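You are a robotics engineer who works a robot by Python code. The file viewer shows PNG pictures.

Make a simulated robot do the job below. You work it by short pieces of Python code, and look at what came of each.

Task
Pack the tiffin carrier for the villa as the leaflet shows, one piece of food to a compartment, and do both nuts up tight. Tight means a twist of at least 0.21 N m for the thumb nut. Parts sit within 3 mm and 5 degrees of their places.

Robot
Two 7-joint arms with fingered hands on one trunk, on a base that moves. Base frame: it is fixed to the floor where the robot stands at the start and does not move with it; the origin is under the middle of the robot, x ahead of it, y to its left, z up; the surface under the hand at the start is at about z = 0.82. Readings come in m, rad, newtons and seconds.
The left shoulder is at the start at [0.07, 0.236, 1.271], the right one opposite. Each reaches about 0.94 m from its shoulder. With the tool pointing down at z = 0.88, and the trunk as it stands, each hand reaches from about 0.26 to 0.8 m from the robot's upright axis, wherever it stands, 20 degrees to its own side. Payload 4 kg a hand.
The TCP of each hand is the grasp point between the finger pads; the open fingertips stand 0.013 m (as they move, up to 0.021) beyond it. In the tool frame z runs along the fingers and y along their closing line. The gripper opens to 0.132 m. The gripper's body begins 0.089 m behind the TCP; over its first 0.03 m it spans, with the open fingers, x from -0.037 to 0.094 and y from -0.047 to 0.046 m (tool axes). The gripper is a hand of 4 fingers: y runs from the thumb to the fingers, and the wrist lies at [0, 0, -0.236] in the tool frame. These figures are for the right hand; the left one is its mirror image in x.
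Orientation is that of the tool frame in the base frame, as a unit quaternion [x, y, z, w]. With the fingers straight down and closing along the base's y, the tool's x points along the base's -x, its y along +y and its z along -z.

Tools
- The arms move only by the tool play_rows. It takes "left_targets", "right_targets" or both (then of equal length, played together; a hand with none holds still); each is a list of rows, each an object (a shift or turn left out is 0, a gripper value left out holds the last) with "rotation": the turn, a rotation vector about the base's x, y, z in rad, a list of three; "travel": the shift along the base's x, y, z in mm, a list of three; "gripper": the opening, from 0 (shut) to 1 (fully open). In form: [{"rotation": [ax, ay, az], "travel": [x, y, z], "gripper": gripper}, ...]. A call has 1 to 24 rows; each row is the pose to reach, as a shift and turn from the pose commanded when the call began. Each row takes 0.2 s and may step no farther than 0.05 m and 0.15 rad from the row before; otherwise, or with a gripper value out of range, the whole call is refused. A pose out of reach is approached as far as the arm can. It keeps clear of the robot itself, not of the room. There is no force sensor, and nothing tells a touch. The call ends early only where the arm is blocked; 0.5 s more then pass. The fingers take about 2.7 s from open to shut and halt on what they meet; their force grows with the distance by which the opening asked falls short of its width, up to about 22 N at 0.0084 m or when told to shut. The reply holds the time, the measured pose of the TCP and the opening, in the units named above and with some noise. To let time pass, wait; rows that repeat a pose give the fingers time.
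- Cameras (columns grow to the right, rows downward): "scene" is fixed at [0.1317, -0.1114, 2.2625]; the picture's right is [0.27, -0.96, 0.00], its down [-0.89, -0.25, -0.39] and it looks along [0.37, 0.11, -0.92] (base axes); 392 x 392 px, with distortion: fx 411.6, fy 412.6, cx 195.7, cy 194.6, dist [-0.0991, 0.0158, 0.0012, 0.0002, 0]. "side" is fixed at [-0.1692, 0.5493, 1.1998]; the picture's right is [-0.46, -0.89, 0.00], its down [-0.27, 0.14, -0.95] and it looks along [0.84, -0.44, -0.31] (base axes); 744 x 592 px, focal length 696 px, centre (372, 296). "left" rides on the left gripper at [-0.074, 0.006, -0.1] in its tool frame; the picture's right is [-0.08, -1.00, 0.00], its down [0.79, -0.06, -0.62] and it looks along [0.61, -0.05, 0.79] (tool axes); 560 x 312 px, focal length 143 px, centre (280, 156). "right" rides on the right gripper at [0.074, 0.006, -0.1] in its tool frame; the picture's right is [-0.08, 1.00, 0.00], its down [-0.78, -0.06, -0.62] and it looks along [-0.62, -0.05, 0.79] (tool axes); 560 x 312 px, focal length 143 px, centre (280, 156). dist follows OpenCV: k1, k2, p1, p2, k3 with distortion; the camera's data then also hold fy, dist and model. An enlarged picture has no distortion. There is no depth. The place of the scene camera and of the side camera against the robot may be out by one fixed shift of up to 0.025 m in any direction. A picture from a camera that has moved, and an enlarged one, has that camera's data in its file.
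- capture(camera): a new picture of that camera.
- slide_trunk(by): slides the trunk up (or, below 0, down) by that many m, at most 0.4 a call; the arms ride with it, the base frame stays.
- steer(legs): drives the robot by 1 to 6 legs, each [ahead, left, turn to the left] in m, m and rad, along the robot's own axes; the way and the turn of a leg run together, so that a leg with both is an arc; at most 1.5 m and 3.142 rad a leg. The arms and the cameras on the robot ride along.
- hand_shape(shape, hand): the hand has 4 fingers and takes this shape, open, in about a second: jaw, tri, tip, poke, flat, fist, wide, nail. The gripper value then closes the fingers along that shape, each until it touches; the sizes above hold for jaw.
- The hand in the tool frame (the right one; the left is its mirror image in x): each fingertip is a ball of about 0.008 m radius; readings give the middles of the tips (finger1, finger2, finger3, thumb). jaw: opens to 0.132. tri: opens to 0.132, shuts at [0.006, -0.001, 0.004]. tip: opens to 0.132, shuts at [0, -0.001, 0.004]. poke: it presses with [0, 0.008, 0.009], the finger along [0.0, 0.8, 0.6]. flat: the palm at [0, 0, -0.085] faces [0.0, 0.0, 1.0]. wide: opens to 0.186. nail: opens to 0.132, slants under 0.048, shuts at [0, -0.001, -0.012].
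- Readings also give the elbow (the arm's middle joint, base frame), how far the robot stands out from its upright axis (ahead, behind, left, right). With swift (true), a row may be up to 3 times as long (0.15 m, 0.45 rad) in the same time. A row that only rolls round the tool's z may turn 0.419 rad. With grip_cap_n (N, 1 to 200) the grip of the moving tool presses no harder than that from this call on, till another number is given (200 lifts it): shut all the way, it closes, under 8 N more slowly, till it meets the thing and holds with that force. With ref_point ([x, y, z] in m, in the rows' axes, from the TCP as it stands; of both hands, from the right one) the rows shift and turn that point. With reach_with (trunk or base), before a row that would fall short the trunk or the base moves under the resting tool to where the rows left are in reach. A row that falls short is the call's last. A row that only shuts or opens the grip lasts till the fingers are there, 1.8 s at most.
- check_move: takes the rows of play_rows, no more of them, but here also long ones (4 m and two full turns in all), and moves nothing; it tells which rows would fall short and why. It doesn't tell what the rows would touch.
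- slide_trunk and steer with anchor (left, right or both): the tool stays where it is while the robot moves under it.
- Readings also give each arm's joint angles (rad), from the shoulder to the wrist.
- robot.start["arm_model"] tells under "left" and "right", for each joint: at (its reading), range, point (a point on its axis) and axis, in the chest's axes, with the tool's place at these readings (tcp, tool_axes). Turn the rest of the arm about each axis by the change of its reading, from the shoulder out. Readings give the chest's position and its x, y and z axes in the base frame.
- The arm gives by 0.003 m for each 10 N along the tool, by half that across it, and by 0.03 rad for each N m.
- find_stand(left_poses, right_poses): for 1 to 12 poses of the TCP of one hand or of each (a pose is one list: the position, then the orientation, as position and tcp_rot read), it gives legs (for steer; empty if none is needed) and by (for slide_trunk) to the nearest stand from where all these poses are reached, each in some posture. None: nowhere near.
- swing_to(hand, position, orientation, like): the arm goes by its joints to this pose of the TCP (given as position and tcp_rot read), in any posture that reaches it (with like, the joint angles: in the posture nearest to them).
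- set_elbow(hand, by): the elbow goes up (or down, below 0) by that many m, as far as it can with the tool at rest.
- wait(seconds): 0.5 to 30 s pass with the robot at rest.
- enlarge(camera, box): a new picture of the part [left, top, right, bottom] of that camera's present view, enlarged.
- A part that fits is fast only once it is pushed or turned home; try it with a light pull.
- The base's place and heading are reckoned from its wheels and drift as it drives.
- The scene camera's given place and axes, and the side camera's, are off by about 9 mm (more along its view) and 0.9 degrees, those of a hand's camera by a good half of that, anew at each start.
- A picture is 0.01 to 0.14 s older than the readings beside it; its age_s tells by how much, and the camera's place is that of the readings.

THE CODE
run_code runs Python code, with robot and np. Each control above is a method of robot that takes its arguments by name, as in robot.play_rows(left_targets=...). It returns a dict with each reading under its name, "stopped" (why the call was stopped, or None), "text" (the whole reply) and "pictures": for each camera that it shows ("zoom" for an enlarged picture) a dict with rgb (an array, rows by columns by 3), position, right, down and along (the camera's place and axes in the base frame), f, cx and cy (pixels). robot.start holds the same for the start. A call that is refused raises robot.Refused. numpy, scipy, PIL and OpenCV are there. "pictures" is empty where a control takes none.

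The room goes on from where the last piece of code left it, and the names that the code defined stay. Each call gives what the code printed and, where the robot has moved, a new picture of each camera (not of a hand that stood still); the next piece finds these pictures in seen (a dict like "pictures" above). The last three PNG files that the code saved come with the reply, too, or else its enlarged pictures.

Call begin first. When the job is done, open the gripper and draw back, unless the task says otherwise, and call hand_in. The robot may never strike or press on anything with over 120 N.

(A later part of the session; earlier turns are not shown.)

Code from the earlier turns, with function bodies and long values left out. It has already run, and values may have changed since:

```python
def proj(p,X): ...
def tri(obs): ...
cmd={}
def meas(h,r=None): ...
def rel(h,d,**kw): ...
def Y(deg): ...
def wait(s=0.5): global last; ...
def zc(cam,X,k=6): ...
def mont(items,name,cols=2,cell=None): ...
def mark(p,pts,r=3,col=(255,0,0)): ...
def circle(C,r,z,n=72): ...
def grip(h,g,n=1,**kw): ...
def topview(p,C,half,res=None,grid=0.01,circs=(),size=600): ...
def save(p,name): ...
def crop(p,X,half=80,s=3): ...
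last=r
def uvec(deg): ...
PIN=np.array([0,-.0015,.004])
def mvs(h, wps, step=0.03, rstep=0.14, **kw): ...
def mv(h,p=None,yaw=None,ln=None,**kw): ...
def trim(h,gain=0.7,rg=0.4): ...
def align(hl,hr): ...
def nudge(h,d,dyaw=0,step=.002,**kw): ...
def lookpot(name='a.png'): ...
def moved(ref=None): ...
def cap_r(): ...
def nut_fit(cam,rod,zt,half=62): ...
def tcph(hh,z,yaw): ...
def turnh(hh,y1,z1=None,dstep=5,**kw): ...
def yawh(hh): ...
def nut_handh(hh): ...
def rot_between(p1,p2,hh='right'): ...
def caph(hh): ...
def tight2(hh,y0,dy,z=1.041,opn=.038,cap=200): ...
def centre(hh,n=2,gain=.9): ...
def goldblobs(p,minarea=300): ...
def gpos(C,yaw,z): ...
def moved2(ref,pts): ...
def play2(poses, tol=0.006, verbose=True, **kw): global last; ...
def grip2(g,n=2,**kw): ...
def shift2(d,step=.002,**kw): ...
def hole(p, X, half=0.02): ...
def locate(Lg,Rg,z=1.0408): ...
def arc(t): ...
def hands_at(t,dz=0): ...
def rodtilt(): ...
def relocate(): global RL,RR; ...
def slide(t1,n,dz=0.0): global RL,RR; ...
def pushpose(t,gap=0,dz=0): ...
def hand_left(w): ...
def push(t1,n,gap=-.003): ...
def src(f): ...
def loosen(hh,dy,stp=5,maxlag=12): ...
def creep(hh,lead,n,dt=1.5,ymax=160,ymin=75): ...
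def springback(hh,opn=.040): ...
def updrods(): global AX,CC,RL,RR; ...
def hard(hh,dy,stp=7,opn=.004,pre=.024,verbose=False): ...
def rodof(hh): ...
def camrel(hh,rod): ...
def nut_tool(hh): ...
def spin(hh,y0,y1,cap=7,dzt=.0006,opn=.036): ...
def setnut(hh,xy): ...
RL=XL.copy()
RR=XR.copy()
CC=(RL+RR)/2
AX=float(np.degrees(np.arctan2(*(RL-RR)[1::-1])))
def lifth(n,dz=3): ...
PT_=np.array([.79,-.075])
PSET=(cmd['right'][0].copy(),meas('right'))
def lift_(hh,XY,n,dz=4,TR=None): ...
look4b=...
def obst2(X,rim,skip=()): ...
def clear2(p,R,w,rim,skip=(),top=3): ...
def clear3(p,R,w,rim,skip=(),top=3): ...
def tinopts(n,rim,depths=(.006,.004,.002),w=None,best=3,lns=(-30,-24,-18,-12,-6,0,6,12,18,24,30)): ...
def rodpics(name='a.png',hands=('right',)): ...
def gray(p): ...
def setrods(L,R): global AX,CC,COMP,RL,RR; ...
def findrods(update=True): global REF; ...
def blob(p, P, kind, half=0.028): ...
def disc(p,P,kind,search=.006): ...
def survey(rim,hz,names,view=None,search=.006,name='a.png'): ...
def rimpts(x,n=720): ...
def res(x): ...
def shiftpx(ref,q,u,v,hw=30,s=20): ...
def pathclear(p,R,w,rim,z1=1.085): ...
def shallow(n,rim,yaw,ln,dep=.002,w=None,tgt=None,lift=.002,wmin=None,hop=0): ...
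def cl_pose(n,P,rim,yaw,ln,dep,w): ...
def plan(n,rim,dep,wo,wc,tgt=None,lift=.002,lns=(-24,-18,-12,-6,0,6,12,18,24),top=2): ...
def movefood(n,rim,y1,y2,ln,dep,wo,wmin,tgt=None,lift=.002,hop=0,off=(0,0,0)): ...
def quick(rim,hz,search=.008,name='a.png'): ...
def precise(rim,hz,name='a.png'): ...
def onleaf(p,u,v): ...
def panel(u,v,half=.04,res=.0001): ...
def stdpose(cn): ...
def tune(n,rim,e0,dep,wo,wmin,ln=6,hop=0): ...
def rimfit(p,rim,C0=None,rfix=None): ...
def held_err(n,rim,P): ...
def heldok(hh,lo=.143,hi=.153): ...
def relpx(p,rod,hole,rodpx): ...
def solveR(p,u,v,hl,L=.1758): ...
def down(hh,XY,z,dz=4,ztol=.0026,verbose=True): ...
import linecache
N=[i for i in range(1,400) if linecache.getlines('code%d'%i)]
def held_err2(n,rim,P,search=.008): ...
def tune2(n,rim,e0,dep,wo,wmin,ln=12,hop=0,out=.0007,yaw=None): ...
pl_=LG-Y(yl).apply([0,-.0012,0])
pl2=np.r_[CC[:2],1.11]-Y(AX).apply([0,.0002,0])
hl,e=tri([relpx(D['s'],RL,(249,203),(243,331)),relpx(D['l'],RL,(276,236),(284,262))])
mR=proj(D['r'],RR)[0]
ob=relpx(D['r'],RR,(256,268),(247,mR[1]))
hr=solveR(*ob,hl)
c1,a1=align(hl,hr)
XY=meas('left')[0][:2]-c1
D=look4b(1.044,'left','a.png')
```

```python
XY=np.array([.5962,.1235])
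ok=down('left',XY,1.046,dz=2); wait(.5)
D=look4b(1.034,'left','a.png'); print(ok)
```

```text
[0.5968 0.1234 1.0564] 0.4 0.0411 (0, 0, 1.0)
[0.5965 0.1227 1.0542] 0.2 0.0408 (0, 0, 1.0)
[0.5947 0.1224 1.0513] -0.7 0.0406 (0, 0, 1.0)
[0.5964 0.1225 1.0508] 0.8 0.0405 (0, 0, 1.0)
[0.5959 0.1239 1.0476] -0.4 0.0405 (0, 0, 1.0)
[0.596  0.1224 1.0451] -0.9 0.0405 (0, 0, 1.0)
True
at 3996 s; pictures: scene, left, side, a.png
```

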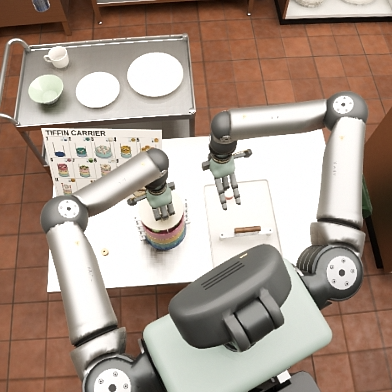

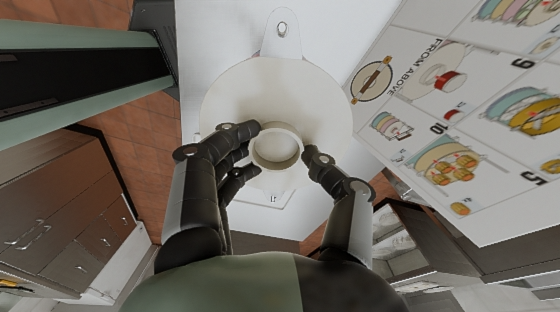

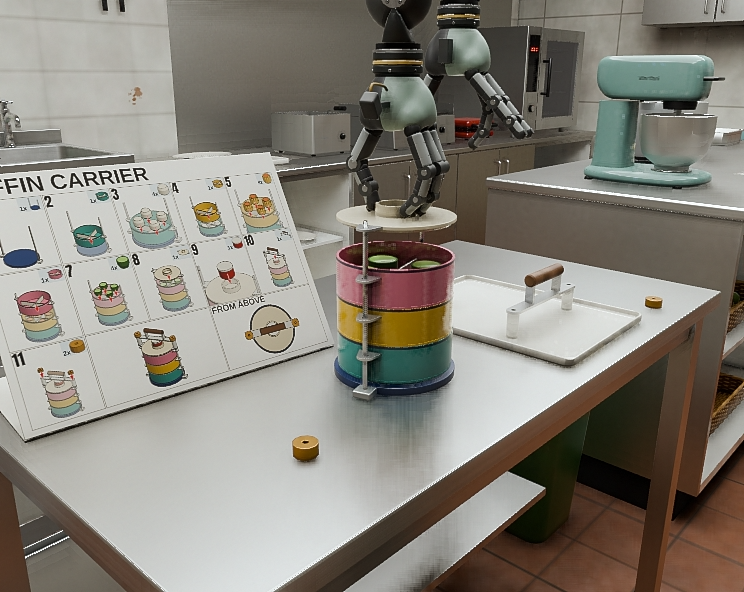

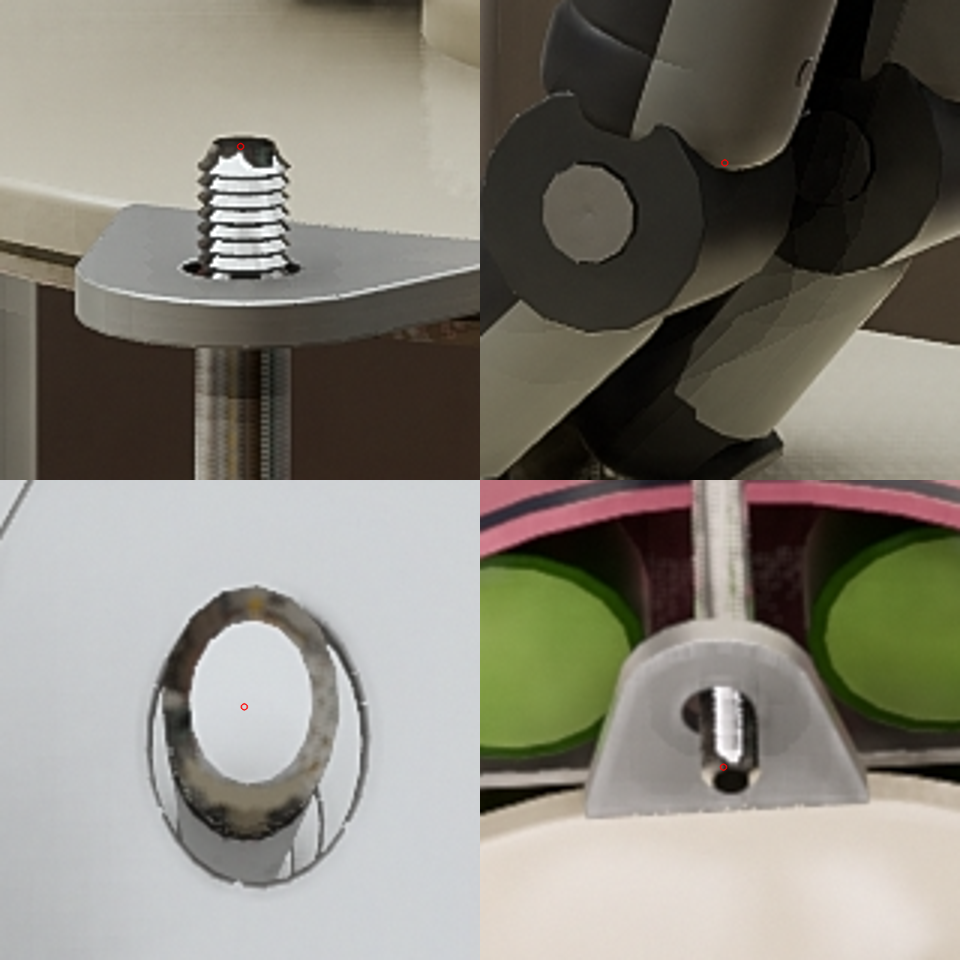

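```python
XY=np.array([.5957,.1228])
ok=down('left',XY,1.008,dz=4) and down('left',XY,.996,dz=1.5,ztol=.0022); wait(.5); print(ok,meas('left')[0],cmd['left'][0])
a=zc('side',[CC[0],CC[1],.97],4.5); save(mark(a,np.r_[circle(CC,.075,.9845)],1.2),'a.png')
```

```text
[0.5969 0.1236 1.0419] -0.1 0.0405 (0, 0, 1.0)
[0.5956 0.1236 1.04  ] 2.0 0.0407 (0, 0, 1.0)
[0.5962 0.1233 1.037 ] 3.0 0.0411 (0, 0, 1.0)
blocked 3.0
False [0.5963 0.1233 1.037 ] [0.596  0.1244 1.034 ]
at 4000 s; pictures: scene, left, side, a.png
```

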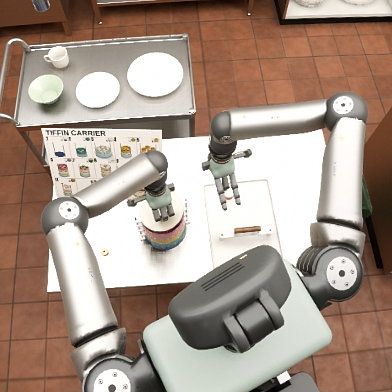

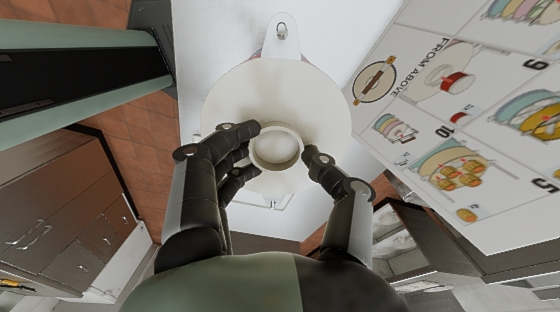

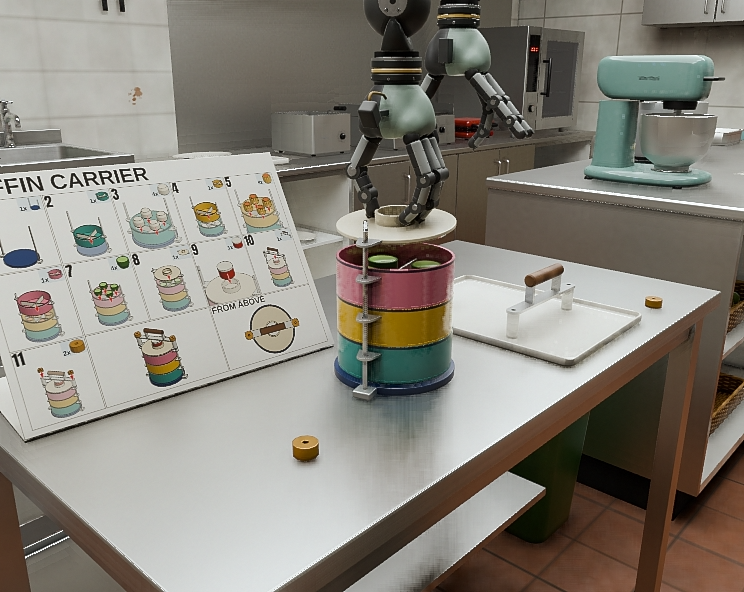

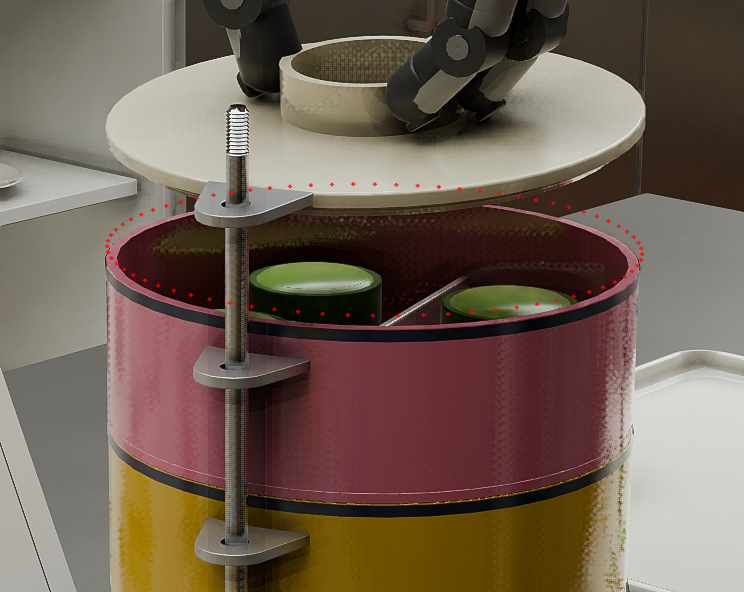

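```python
A=[*RL[:2],1.015];B=[*RR[:2],1.031]
d={'s':crop(zc('side',A),A),'t':crop(zc('side',B),B),'l':crop(zc('left',B,6),B),'r':crop(zc('right',B,6),B)}
mont([mark(d['s'],[A]),mark(d['t'],[B]),mark(d['l'],[RR]),mark(d['r'],[RR])],'a.png',2); print(last['left_fingertips'],meas('left'))
```

```text
[[-0.0226, 0.0242, 0.0046], [0.0004, 0.0332, 0.0052], [0.0231, 0.0221, 0.0033], [0.0, -0.0312, 0.0039]] (array([0.5963, 0.1233, 1.037 ]), Rotation.from_matrix(array([[ 0.5805, -0.8143, -0.0001],
                            [-0.8142, -0.5805, -0.0045],
                            [ 0.0036,  0.0026, -1.    ]])))
at 4000 s; pictures: a.png
```

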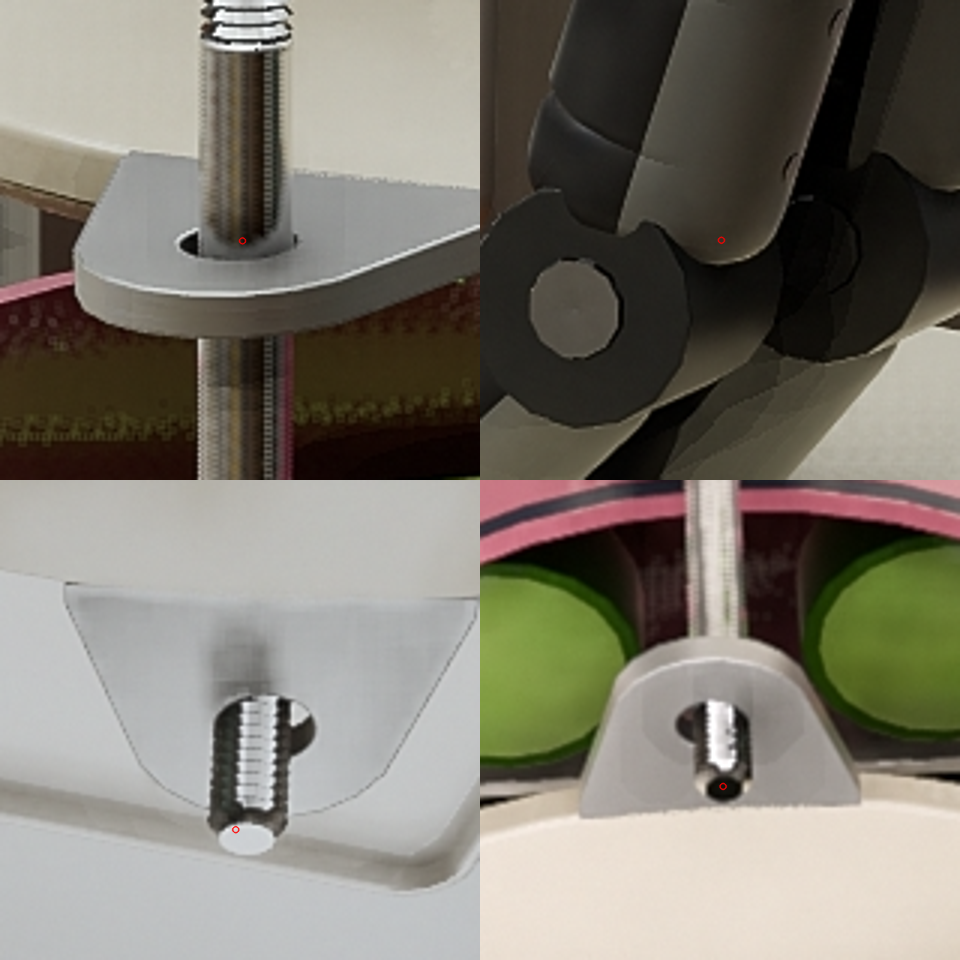

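```python
n_=uvec(AX-90)
nudge('left',[0,0,7],step=.001); wait(.5)
nudge('left',[*(-1.3*n_[:2]),0],step=.001); wait(.7)
A=[*RL[:2],1.023];B=[*RR[:2],1.031]
def looklid(zl,zr,name='a.png'):
    A=[*RL[:2],zl];B=[*RR[:2],zr]
    d={'s':crop(zc('side',A),A),'t':crop(zc('left',A,6),A),'l':crop(zc('left',B,6),B),'r':crop(zc('right',B,6),B)}
    mont([mark(d['s'],[A]),mark(d['t'],[A]),mark(d['l'],[B]),mark(d['r'],[B])],name,2); return d
D=looklid(1.023,1.031); print(meas('left')[0],moved())
```

```text
t=4001.8 left p=[0.5959 0.1231 1.0417] rpy=[  0.21  -0.15 125.59] w=0.0408 q=[ 1.644 -0.009 -2.032  1.37  -1.133  0.161 -0.286] stop=None err mm [-0.1 -1.3  0.7]
t=4002.8 left p=[0.5955 0.1228 1.0417] rpy=[  0.15  -0.05 125.74] w=0.0407 q=[ 1.644 -0.003 -2.03   1.377 -1.133  0.157 -0.284] stop=None err mm [ 0.5 -0.8  0.7]
[0.5955 0.1225 1.0416] [(0, 0, 1.0), (0, 0, 1.0)]
at 4004 s; pictures: scene, left, side, a.png
```

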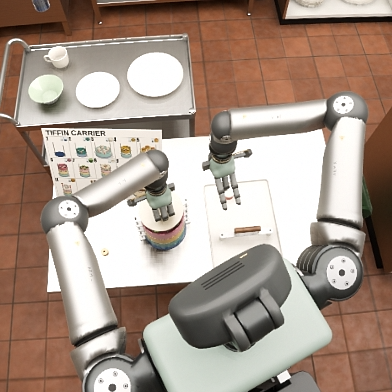

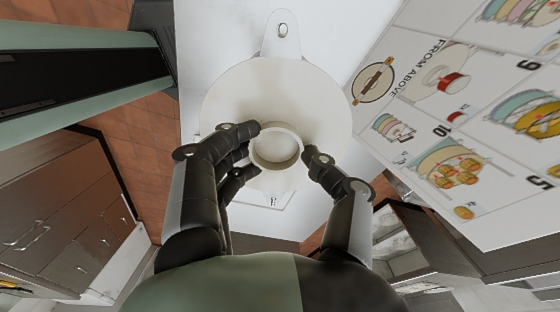

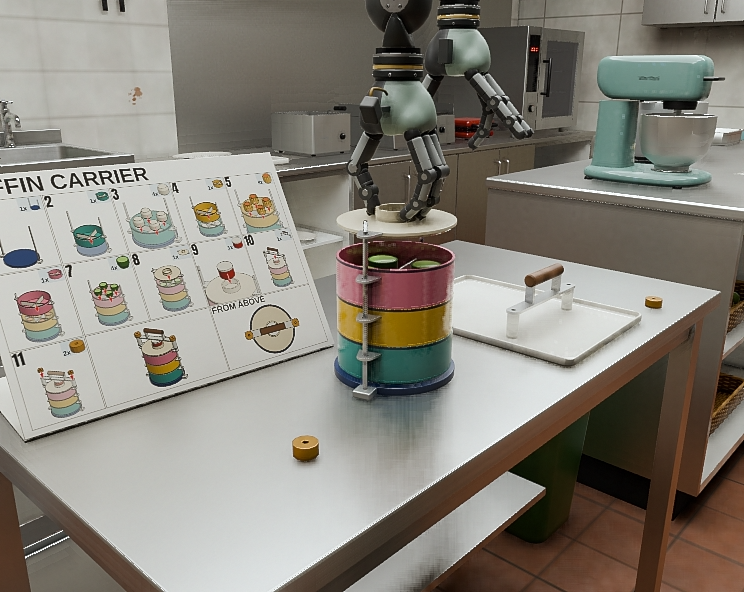

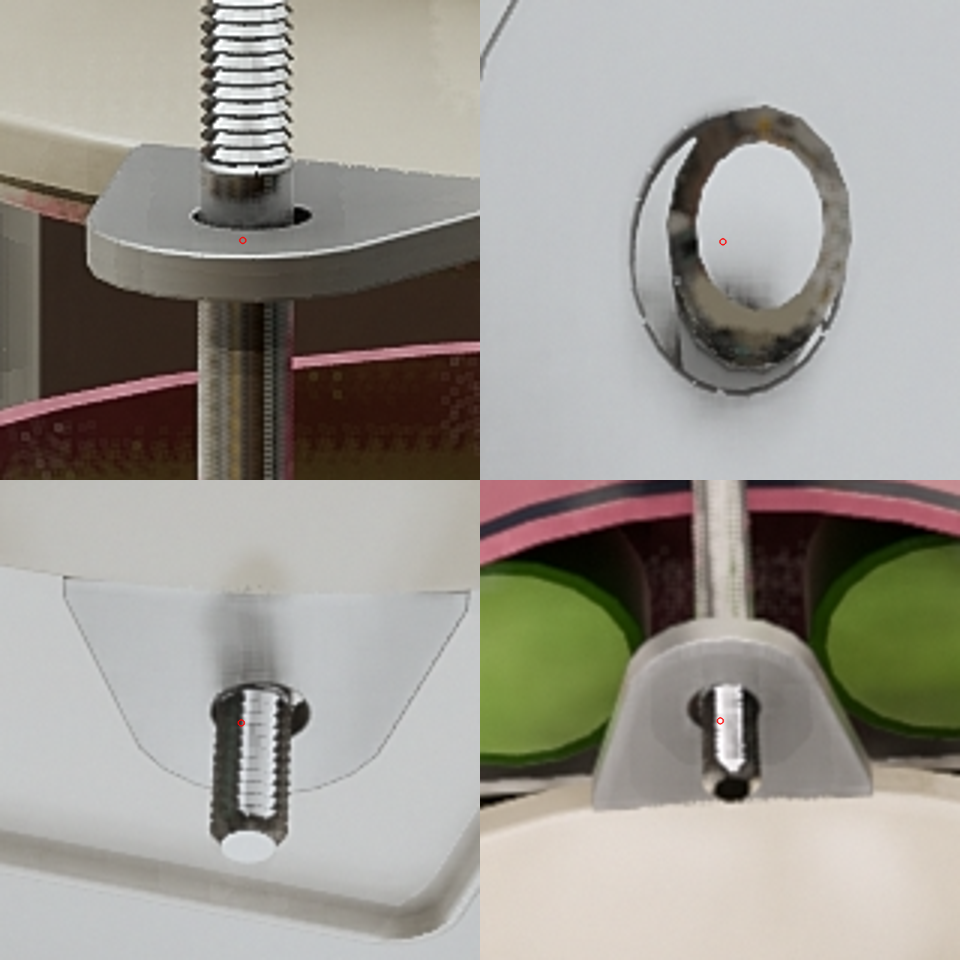

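```python
nudge('left',[0,0,0],-.25); wait(.5)
XY=np.array([.5953,.1225])
ok=down('left',XY,1.030,dz=1.5,ztol=.002); wait(.5); D=looklid(1.013,1.018); print(ok)
```

```text
t=4004.2 left p=[0.5951 0.1226 1.042 ] rpy=[ -0.1   -0.05 125.33] w=0.0407 q=[ 1.646 -0.002 -2.03   1.382 -1.131  0.152 -0.286] stop=None err mm [ 0.1 -1.   1. ]
[0.5937 0.1227 1.0402] 0.7 0.0407 (0, 0, 1.0)
[0.5958 0.1214 1.039 ] 1.0 0.0407 (0, 0, 1.0)
[0.5945 0.1228 1.0377] 1.2 0.0407 (0, 0, 1.0)
[0.5953 0.1212 1.035 ] 0.0 0.0407 (0, 0, 1.0)
[0.5955 0.124  1.0348] 1.3 0.0407 (0, 0, 1.0)
[0.5953 0.1223 1.0317] -0.3 0.0407 (0, 0, 1.0)
[0.5943 0.1215 1.0295] -1.0 0.0407 (0, 0, 1.0)
[0.5944 0.1215 1.0296] -0.4 0.0407 (0, 0, 1.0)
True
at 4010 s; pictures: scene, left, side, a.png
```

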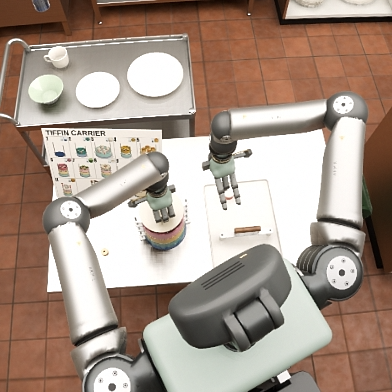

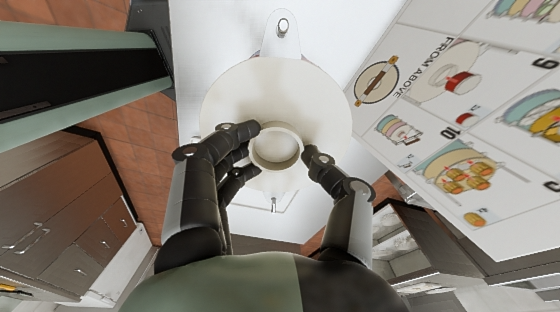

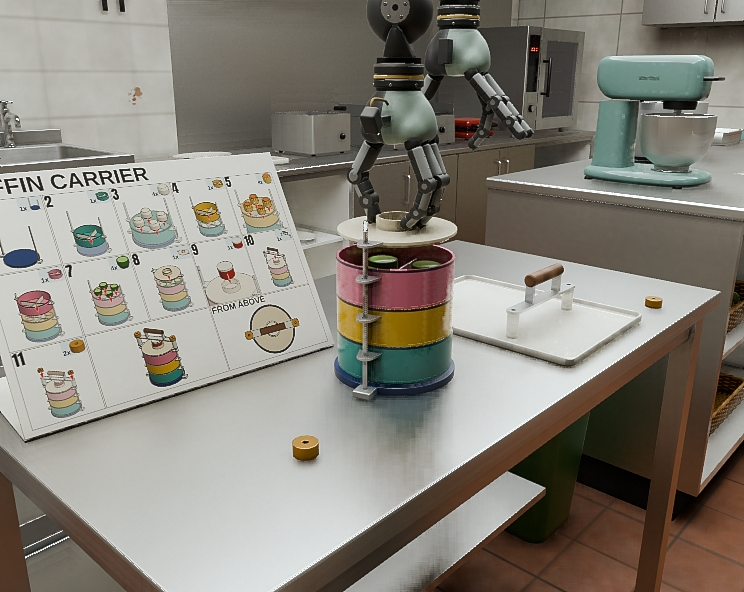

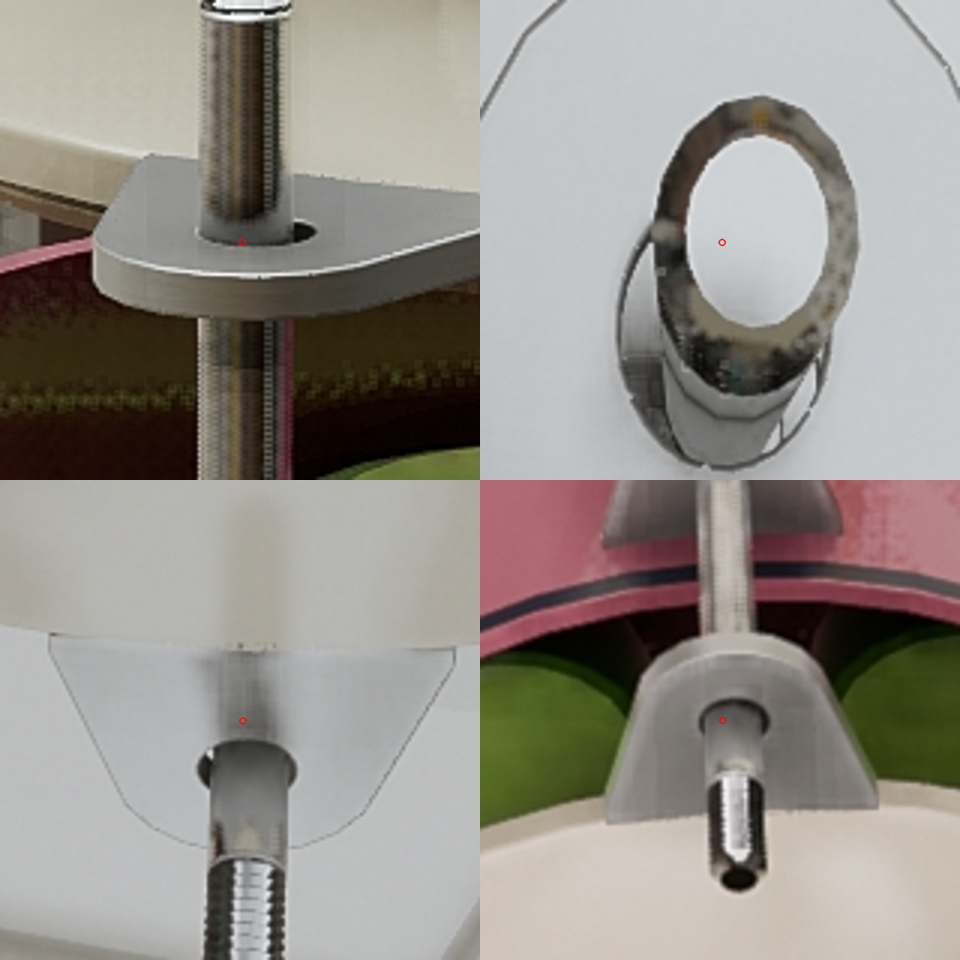

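```python
XY=np.array([.5951,.1224])
ok=down('left',XY,1.008,dz=3) and down('left',XY,.996,dz=1.5,ztol=.0022); wait(.5); print(ok,meas('left')[0],cmd['left'][0])
a=zc('side',[CC[0],CC[1],.97],4.5); save(mark(a,np.r_[circle(CC,.075,.9845)],1.2),'a.png')
```

```text
[0.5953 0.1239 1.0272] 0.2 0.0407 (0, 0, 1.0)
[0.5954 0.122  1.024 ] -0.0 0.0407 (0, 0, 1.0)
[0.596  0.1233 1.0215] 0.5 0.0407 (0, 0, 1.0)
[0.5948 0.1216 1.0172] -0.8 0.0407 (0, 0, 1.0)
[0.5948 0.122  1.0153] 0.3 0.0407 (0, 0, 1.0)
[0.5957 0.1228 1.0128] 0.8 0.0405 (0, 0, 1.0)
[0.596  0.1233 1.0088] -0.2 0.0405 (0, 0, 1.0)
[0.596  0.1229 1.0084] 0.4 0.0405 (0, 0, 1.0)
[0.5954 0.1228 1.0069] 0.4 0.0405 (0, 0, 1.0)
[0.5959 0.1223 1.0056] 0.6 0.0402 (0, 0, 1.0)
[0.5945 0.122  1.0038] 0.3 0.0402 (0, 0, 1.0)
[0.5947 0.1231 1.0015] -0.5 0.0402 (0, 0, 1.0)
[0.5943 0.1222 1.0013] 0.8 0.0399 (0, 0, 0.99)
[0.5947 0.1223 0.9994] 0.4 0.0397 (0, 0, 0.99)
[0.5948 0.122  0.9995] 2.0 0.0399 (0, 0, 0.99)
[0.5951 0.122  0.9991] 3.1 0.0397 (0, 0, 0.99)
blocked 3.1
False [0.5951 0.122  0.9991] [0.5953 0.1238 0.996 ]
at 4023 s; pictures: scene, left, side, a.png
```

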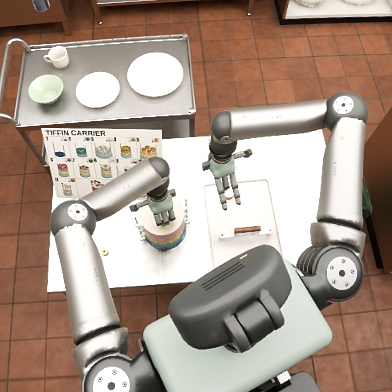

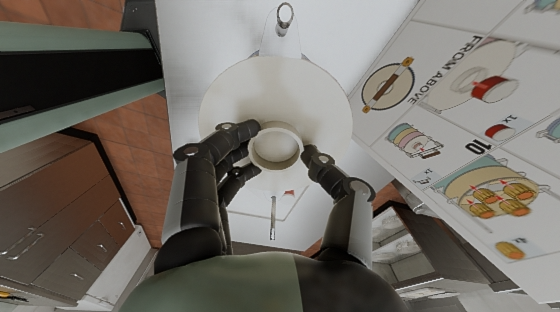

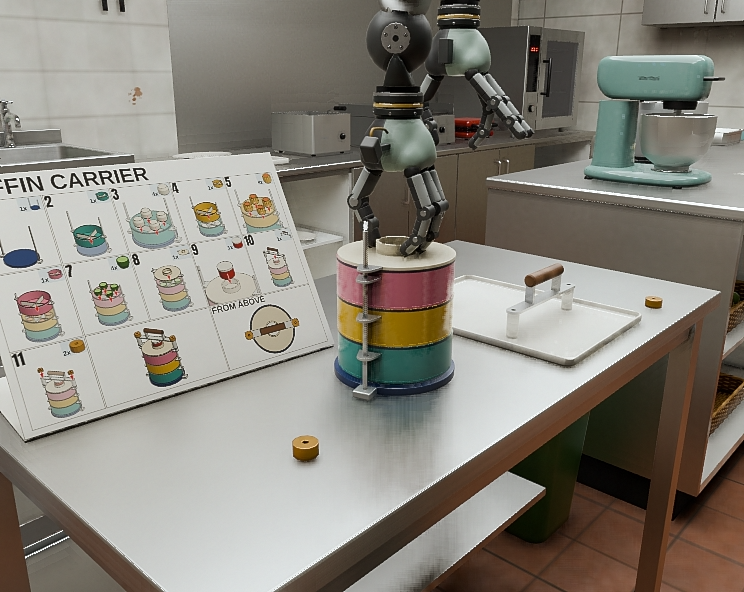

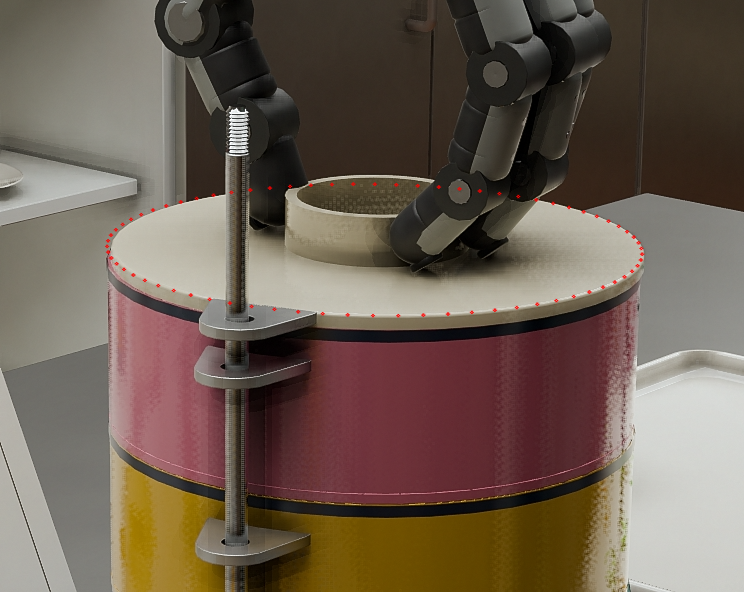

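```python
nudge('left',[0,0,2],verbose=False); grip('left',.06/.132,1); grip('left',.072/.132,2); print(last['left_grip_width'],moved())
mv('left',[*cmd['left'][0][:2],1.11],step=.012,verbose=False); mv('left',[*(RL[:2]+.12*uvec(AX)[:2]),1.12],AX,0,verbose=False)
findrods()
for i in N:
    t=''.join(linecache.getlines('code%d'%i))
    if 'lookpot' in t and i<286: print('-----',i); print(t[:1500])
print(PSET[0],PSET[1][0])
grip('right',.058/.132,2,grip_cap_n=6)
mvs('right',[([*PT_,1.08],111,0),([*PT_,.93],None,None)],step=.025); trim('right'); mv('right',[*PT_,.895],step=.01); wait(.7)
X=np.r_[PT_,.856]; p=zc('right',X,3.5); q=zc('side',X,6)
mont([topview(p,X,.04,size=600,circs=[(X,.0235),(X,.0005)]),mark(crop(q,X,150,2),circle(X,.0235,.856,36),1.5)],'a.png')
```

```text
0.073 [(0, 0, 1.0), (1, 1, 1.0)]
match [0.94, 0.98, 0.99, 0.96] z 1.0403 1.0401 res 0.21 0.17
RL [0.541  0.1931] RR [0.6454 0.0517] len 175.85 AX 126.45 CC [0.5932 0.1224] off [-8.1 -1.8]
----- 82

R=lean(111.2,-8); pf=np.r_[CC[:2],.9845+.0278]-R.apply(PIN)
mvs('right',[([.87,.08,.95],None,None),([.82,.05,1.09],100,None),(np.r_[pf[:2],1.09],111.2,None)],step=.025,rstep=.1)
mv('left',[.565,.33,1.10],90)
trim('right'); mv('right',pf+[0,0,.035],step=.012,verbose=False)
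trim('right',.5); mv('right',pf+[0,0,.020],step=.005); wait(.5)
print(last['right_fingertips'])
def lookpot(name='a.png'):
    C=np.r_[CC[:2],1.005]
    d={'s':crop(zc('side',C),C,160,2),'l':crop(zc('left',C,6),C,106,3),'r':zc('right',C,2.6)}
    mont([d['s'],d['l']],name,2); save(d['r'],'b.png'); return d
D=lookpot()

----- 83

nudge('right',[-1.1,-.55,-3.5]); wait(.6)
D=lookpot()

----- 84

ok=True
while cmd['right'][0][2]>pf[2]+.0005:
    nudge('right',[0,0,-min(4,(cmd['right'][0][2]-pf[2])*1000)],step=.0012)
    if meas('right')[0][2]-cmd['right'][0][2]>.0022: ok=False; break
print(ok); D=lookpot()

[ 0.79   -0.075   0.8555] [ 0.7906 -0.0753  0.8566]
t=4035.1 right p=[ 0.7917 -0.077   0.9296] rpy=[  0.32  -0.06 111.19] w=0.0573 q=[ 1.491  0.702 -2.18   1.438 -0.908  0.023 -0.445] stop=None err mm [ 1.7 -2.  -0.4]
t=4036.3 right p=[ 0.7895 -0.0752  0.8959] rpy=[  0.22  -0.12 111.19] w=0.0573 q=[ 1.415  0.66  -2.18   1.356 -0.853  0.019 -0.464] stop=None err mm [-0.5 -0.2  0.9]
at 4037 s; pictures: scene, right, left, side, a.png
```

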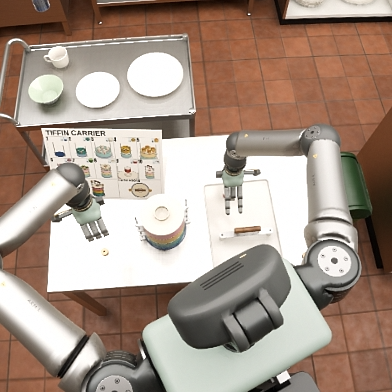

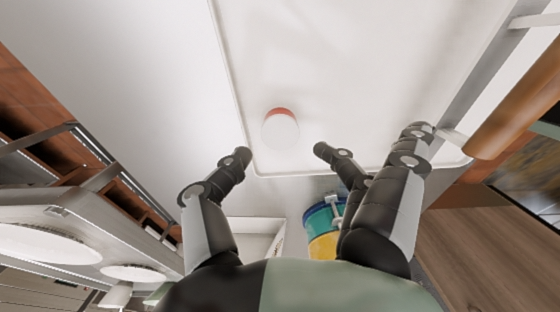

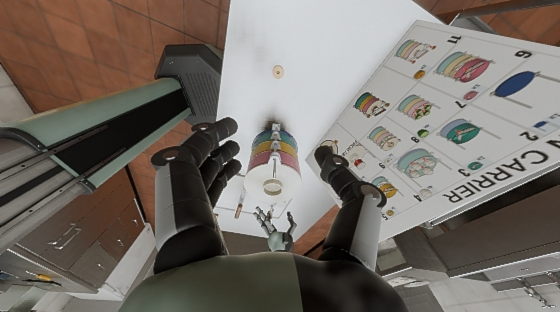

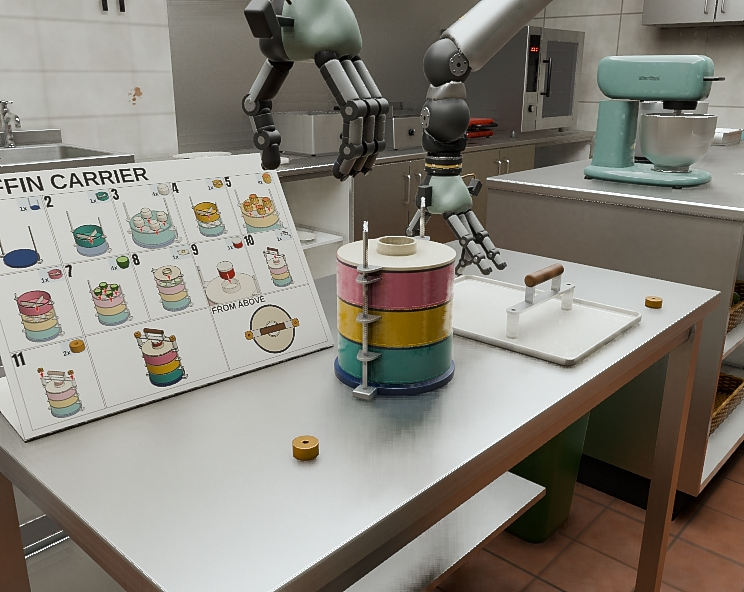

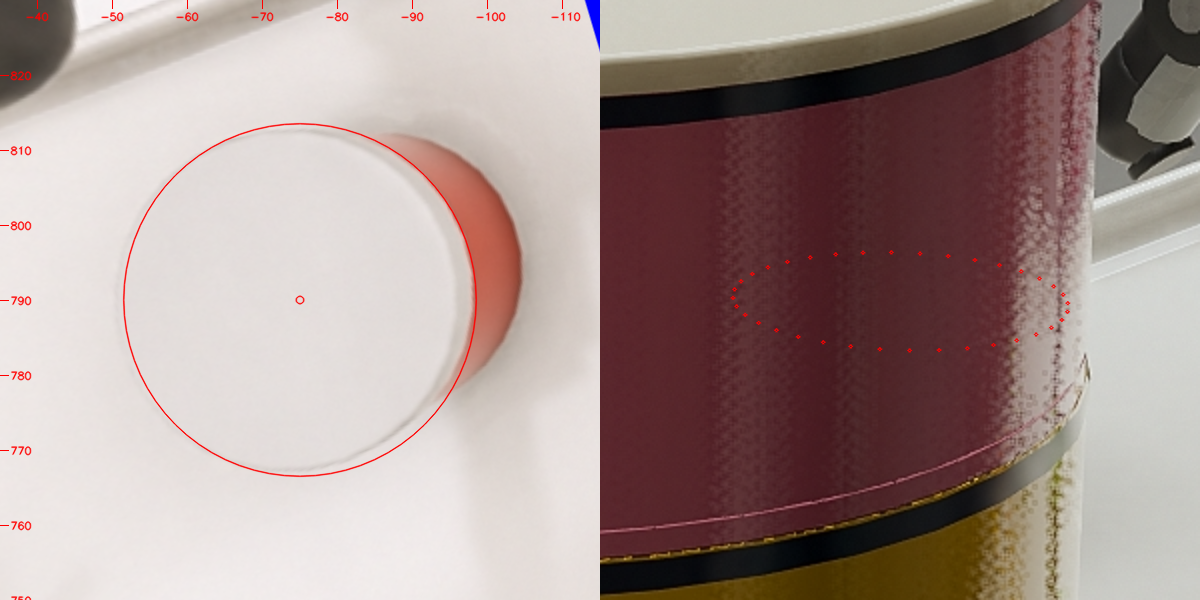

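```python
Pp=np.array([.790,-.0738,.8497]); pp_=Pp-Y(111).apply(PIN)
trim('right',.5); mv('right',pp_+[0,0,.014],step=.006,verbose=False); wait(.5)
trim('right',.5); mv('right',pp_,step=.002); wait(.5)
grip('right',.2,4,grip_cap_n=6); wait(.5); print(last['right_grip_width'],last['right_fingertips'],meas('right')[0]); PG_=meas('right')[0].copy()
a=zc('right',Pp,2.6)
rel('right',[0,0,.015],step=.003,verbose=False); wait(.7); b=zc('right',Pp+[0,0,.015],2.6); print(last['right_grip_width']); assert last['right_grip_width']>.035
mvs('right',[([*PT_,.95],None,None),([*PT_,1.10],None,None),([.72,-.0,1.10],AX,None)],step=.02,rstep=.08,verbose=False)
pf=np.r_[CC[:2],.9845+(Pp[2]-.8229)]-Y(AX).apply(PIN)
mv('right',[*pf[:2],1.10],step=.02,verbose=False); print(last['right_grip_width'])
trim('right'); mv('right',pf+[0,0,.035],step=.012,verbose=False)
trim('right',.5); mv('right',pf+[0,0,.018],step=.005); wait(.5)
mont([a,b],'c.png'); D=lookpot()
```

```text
t=4040.7 right p=[ 0.7887 -0.0745  0.8537] rpy=[ -0.25  -0.04 110.68] w=0.0573 q=[ 1.319  0.606 -2.182  1.239 -0.787  0.019 -0.485] stop=None err mm [ 0.1 -0.2  0. ]
0.0405 [[0.0227, 0.0792, 0.0037], [-0.001, 0.0272, 0.0049], [-0.023, 0.0795, 0.0028], [0.0001, -0.0302, 0.0036]] [ 0.7887 -0.0743  0.8538]
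0.0405
0.0406
t=4055.3 right p=[0.5902 0.121  1.034 ] rpy=[  0.15   0.21 126.26] w=0.0406 q=[ 1.635  0.183 -2.018  1.532 -1.14   0.077 -0.12 ] stop=None err mm [-1.8 -0.5  0.7]
at 4056 s; pictures: scene, right, side, c.png, a.png, b.png
```

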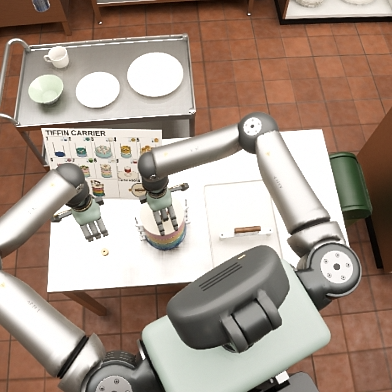

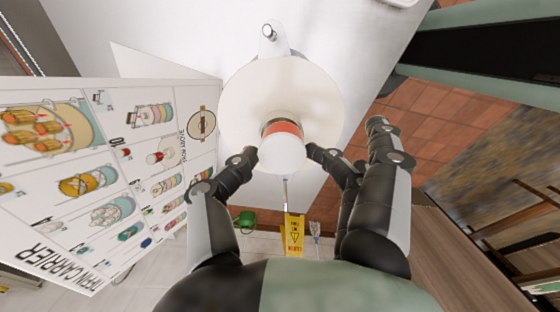

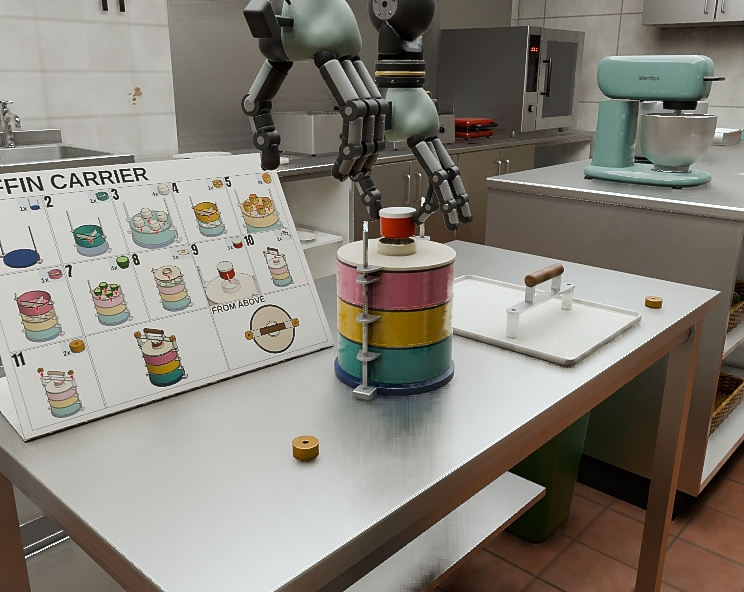

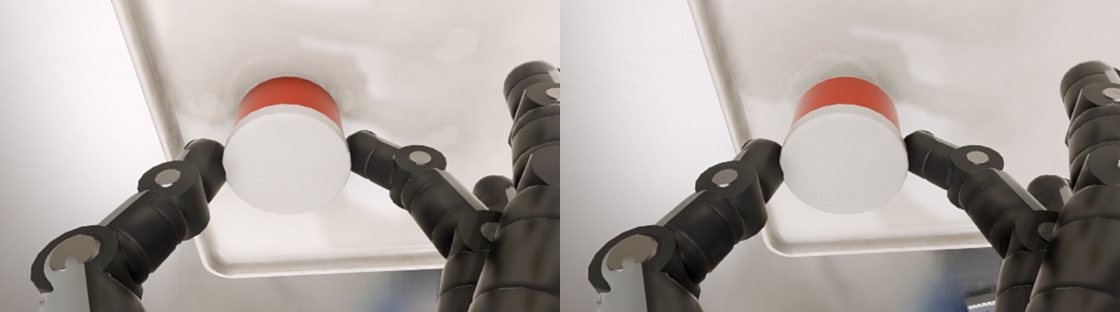

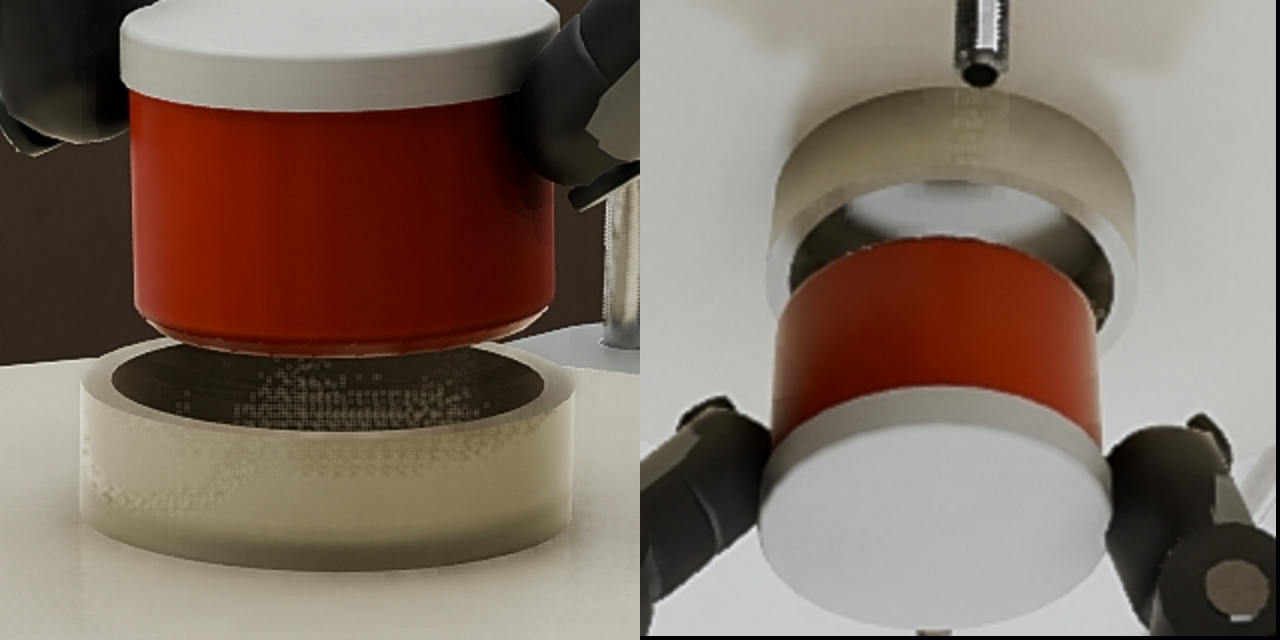

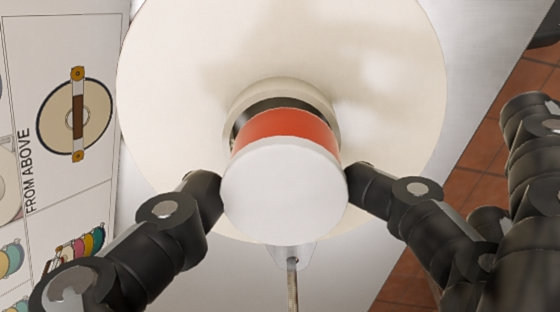

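```python
nudge('right',[1.3,1.0,-4.5],step=.001); wait(.6)
D=lookpot(); print(meas('right')[0])
```

```text
t=4057.1 right p=[0.5927 0.1227 1.0307] rpy=[  0.1    0.05 126.25] w=0.0406 q=[ 1.628  0.18  -2.021  1.52  -1.134  0.075 -0.127] stop=None err mm [-0.6  0.2  1.9]
[0.5926 0.1228 1.0309]
at 4058 s; pictures: scene, right, side, a.png, b.png
```

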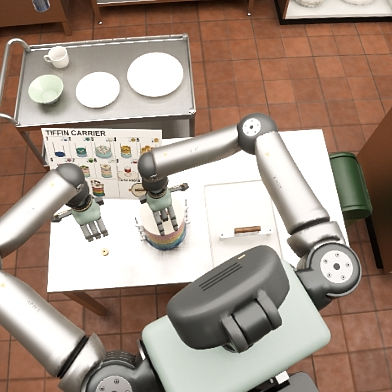

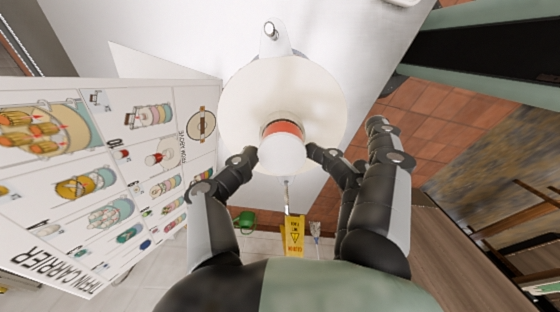

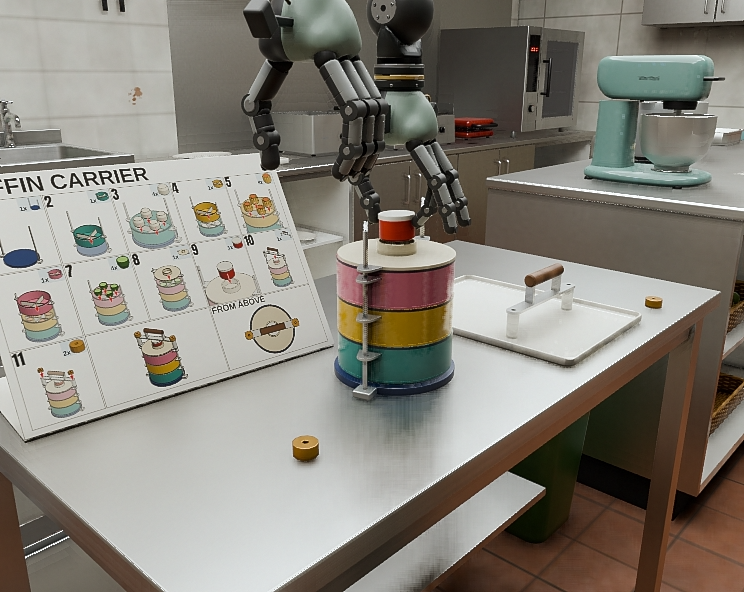

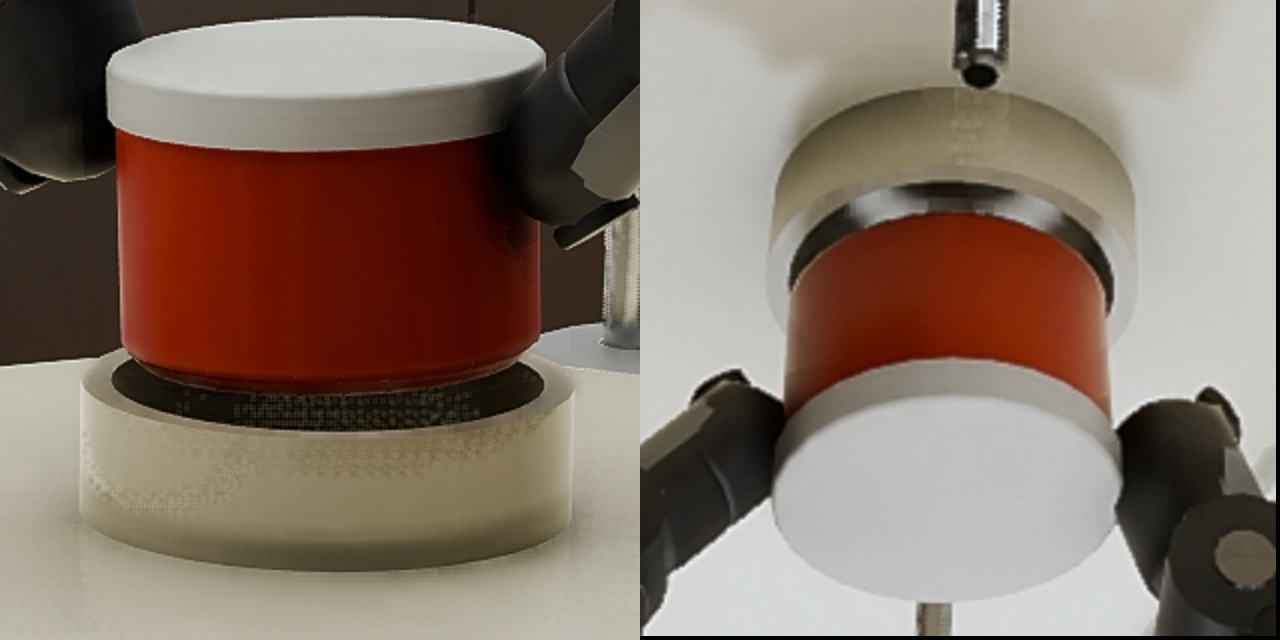

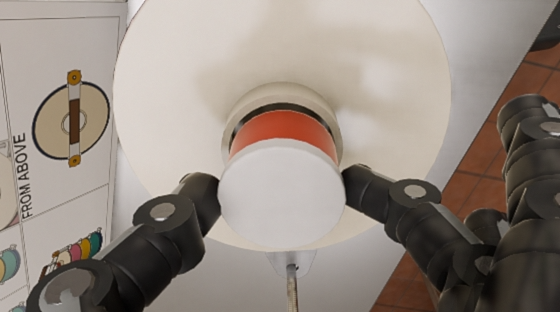

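```python
XY=np.array([.5927,.1228])
ok=down('right',XY,1.0140,dz=2,ztol=.0024); wait(.5); print(ok,meas('right')[0],cmd['right'][0],pf)
D=lookpot()
```

```text
[0.5922 0.122  1.0271] 0.3 0.0406 (0, 0, 1.0)
[0.5933 0.1218 1.0252] 0.4 0.0406 (0, 0, 1.0)
[0.5922 0.1223 1.0242] 1.4 0.0406 (0, 0, 1.0)
[0.592  0.1222 1.0228] 2.0 0.0406 (0, 0, 1.0)
[0.5928 0.1234 1.0195] 0.7 0.0406 (0, 0, 1.0)
[0.5939 0.1229 1.0176] 0.8 0.0406 (0, 0, 1.0)
[0.593  0.1238 1.0158] 1.0 0.0406 (0, 0, 1.0)
[0.5928 0.1224 1.0153] 1.3 0.0406 (0, 0, 1.0)
True [0.5928 0.1224 1.0153] [0.5932 0.1228 1.014 ] [0.592  0.1215 1.0153]
at 4064 s; pictures: scene, right, side, a.png, b.png
```

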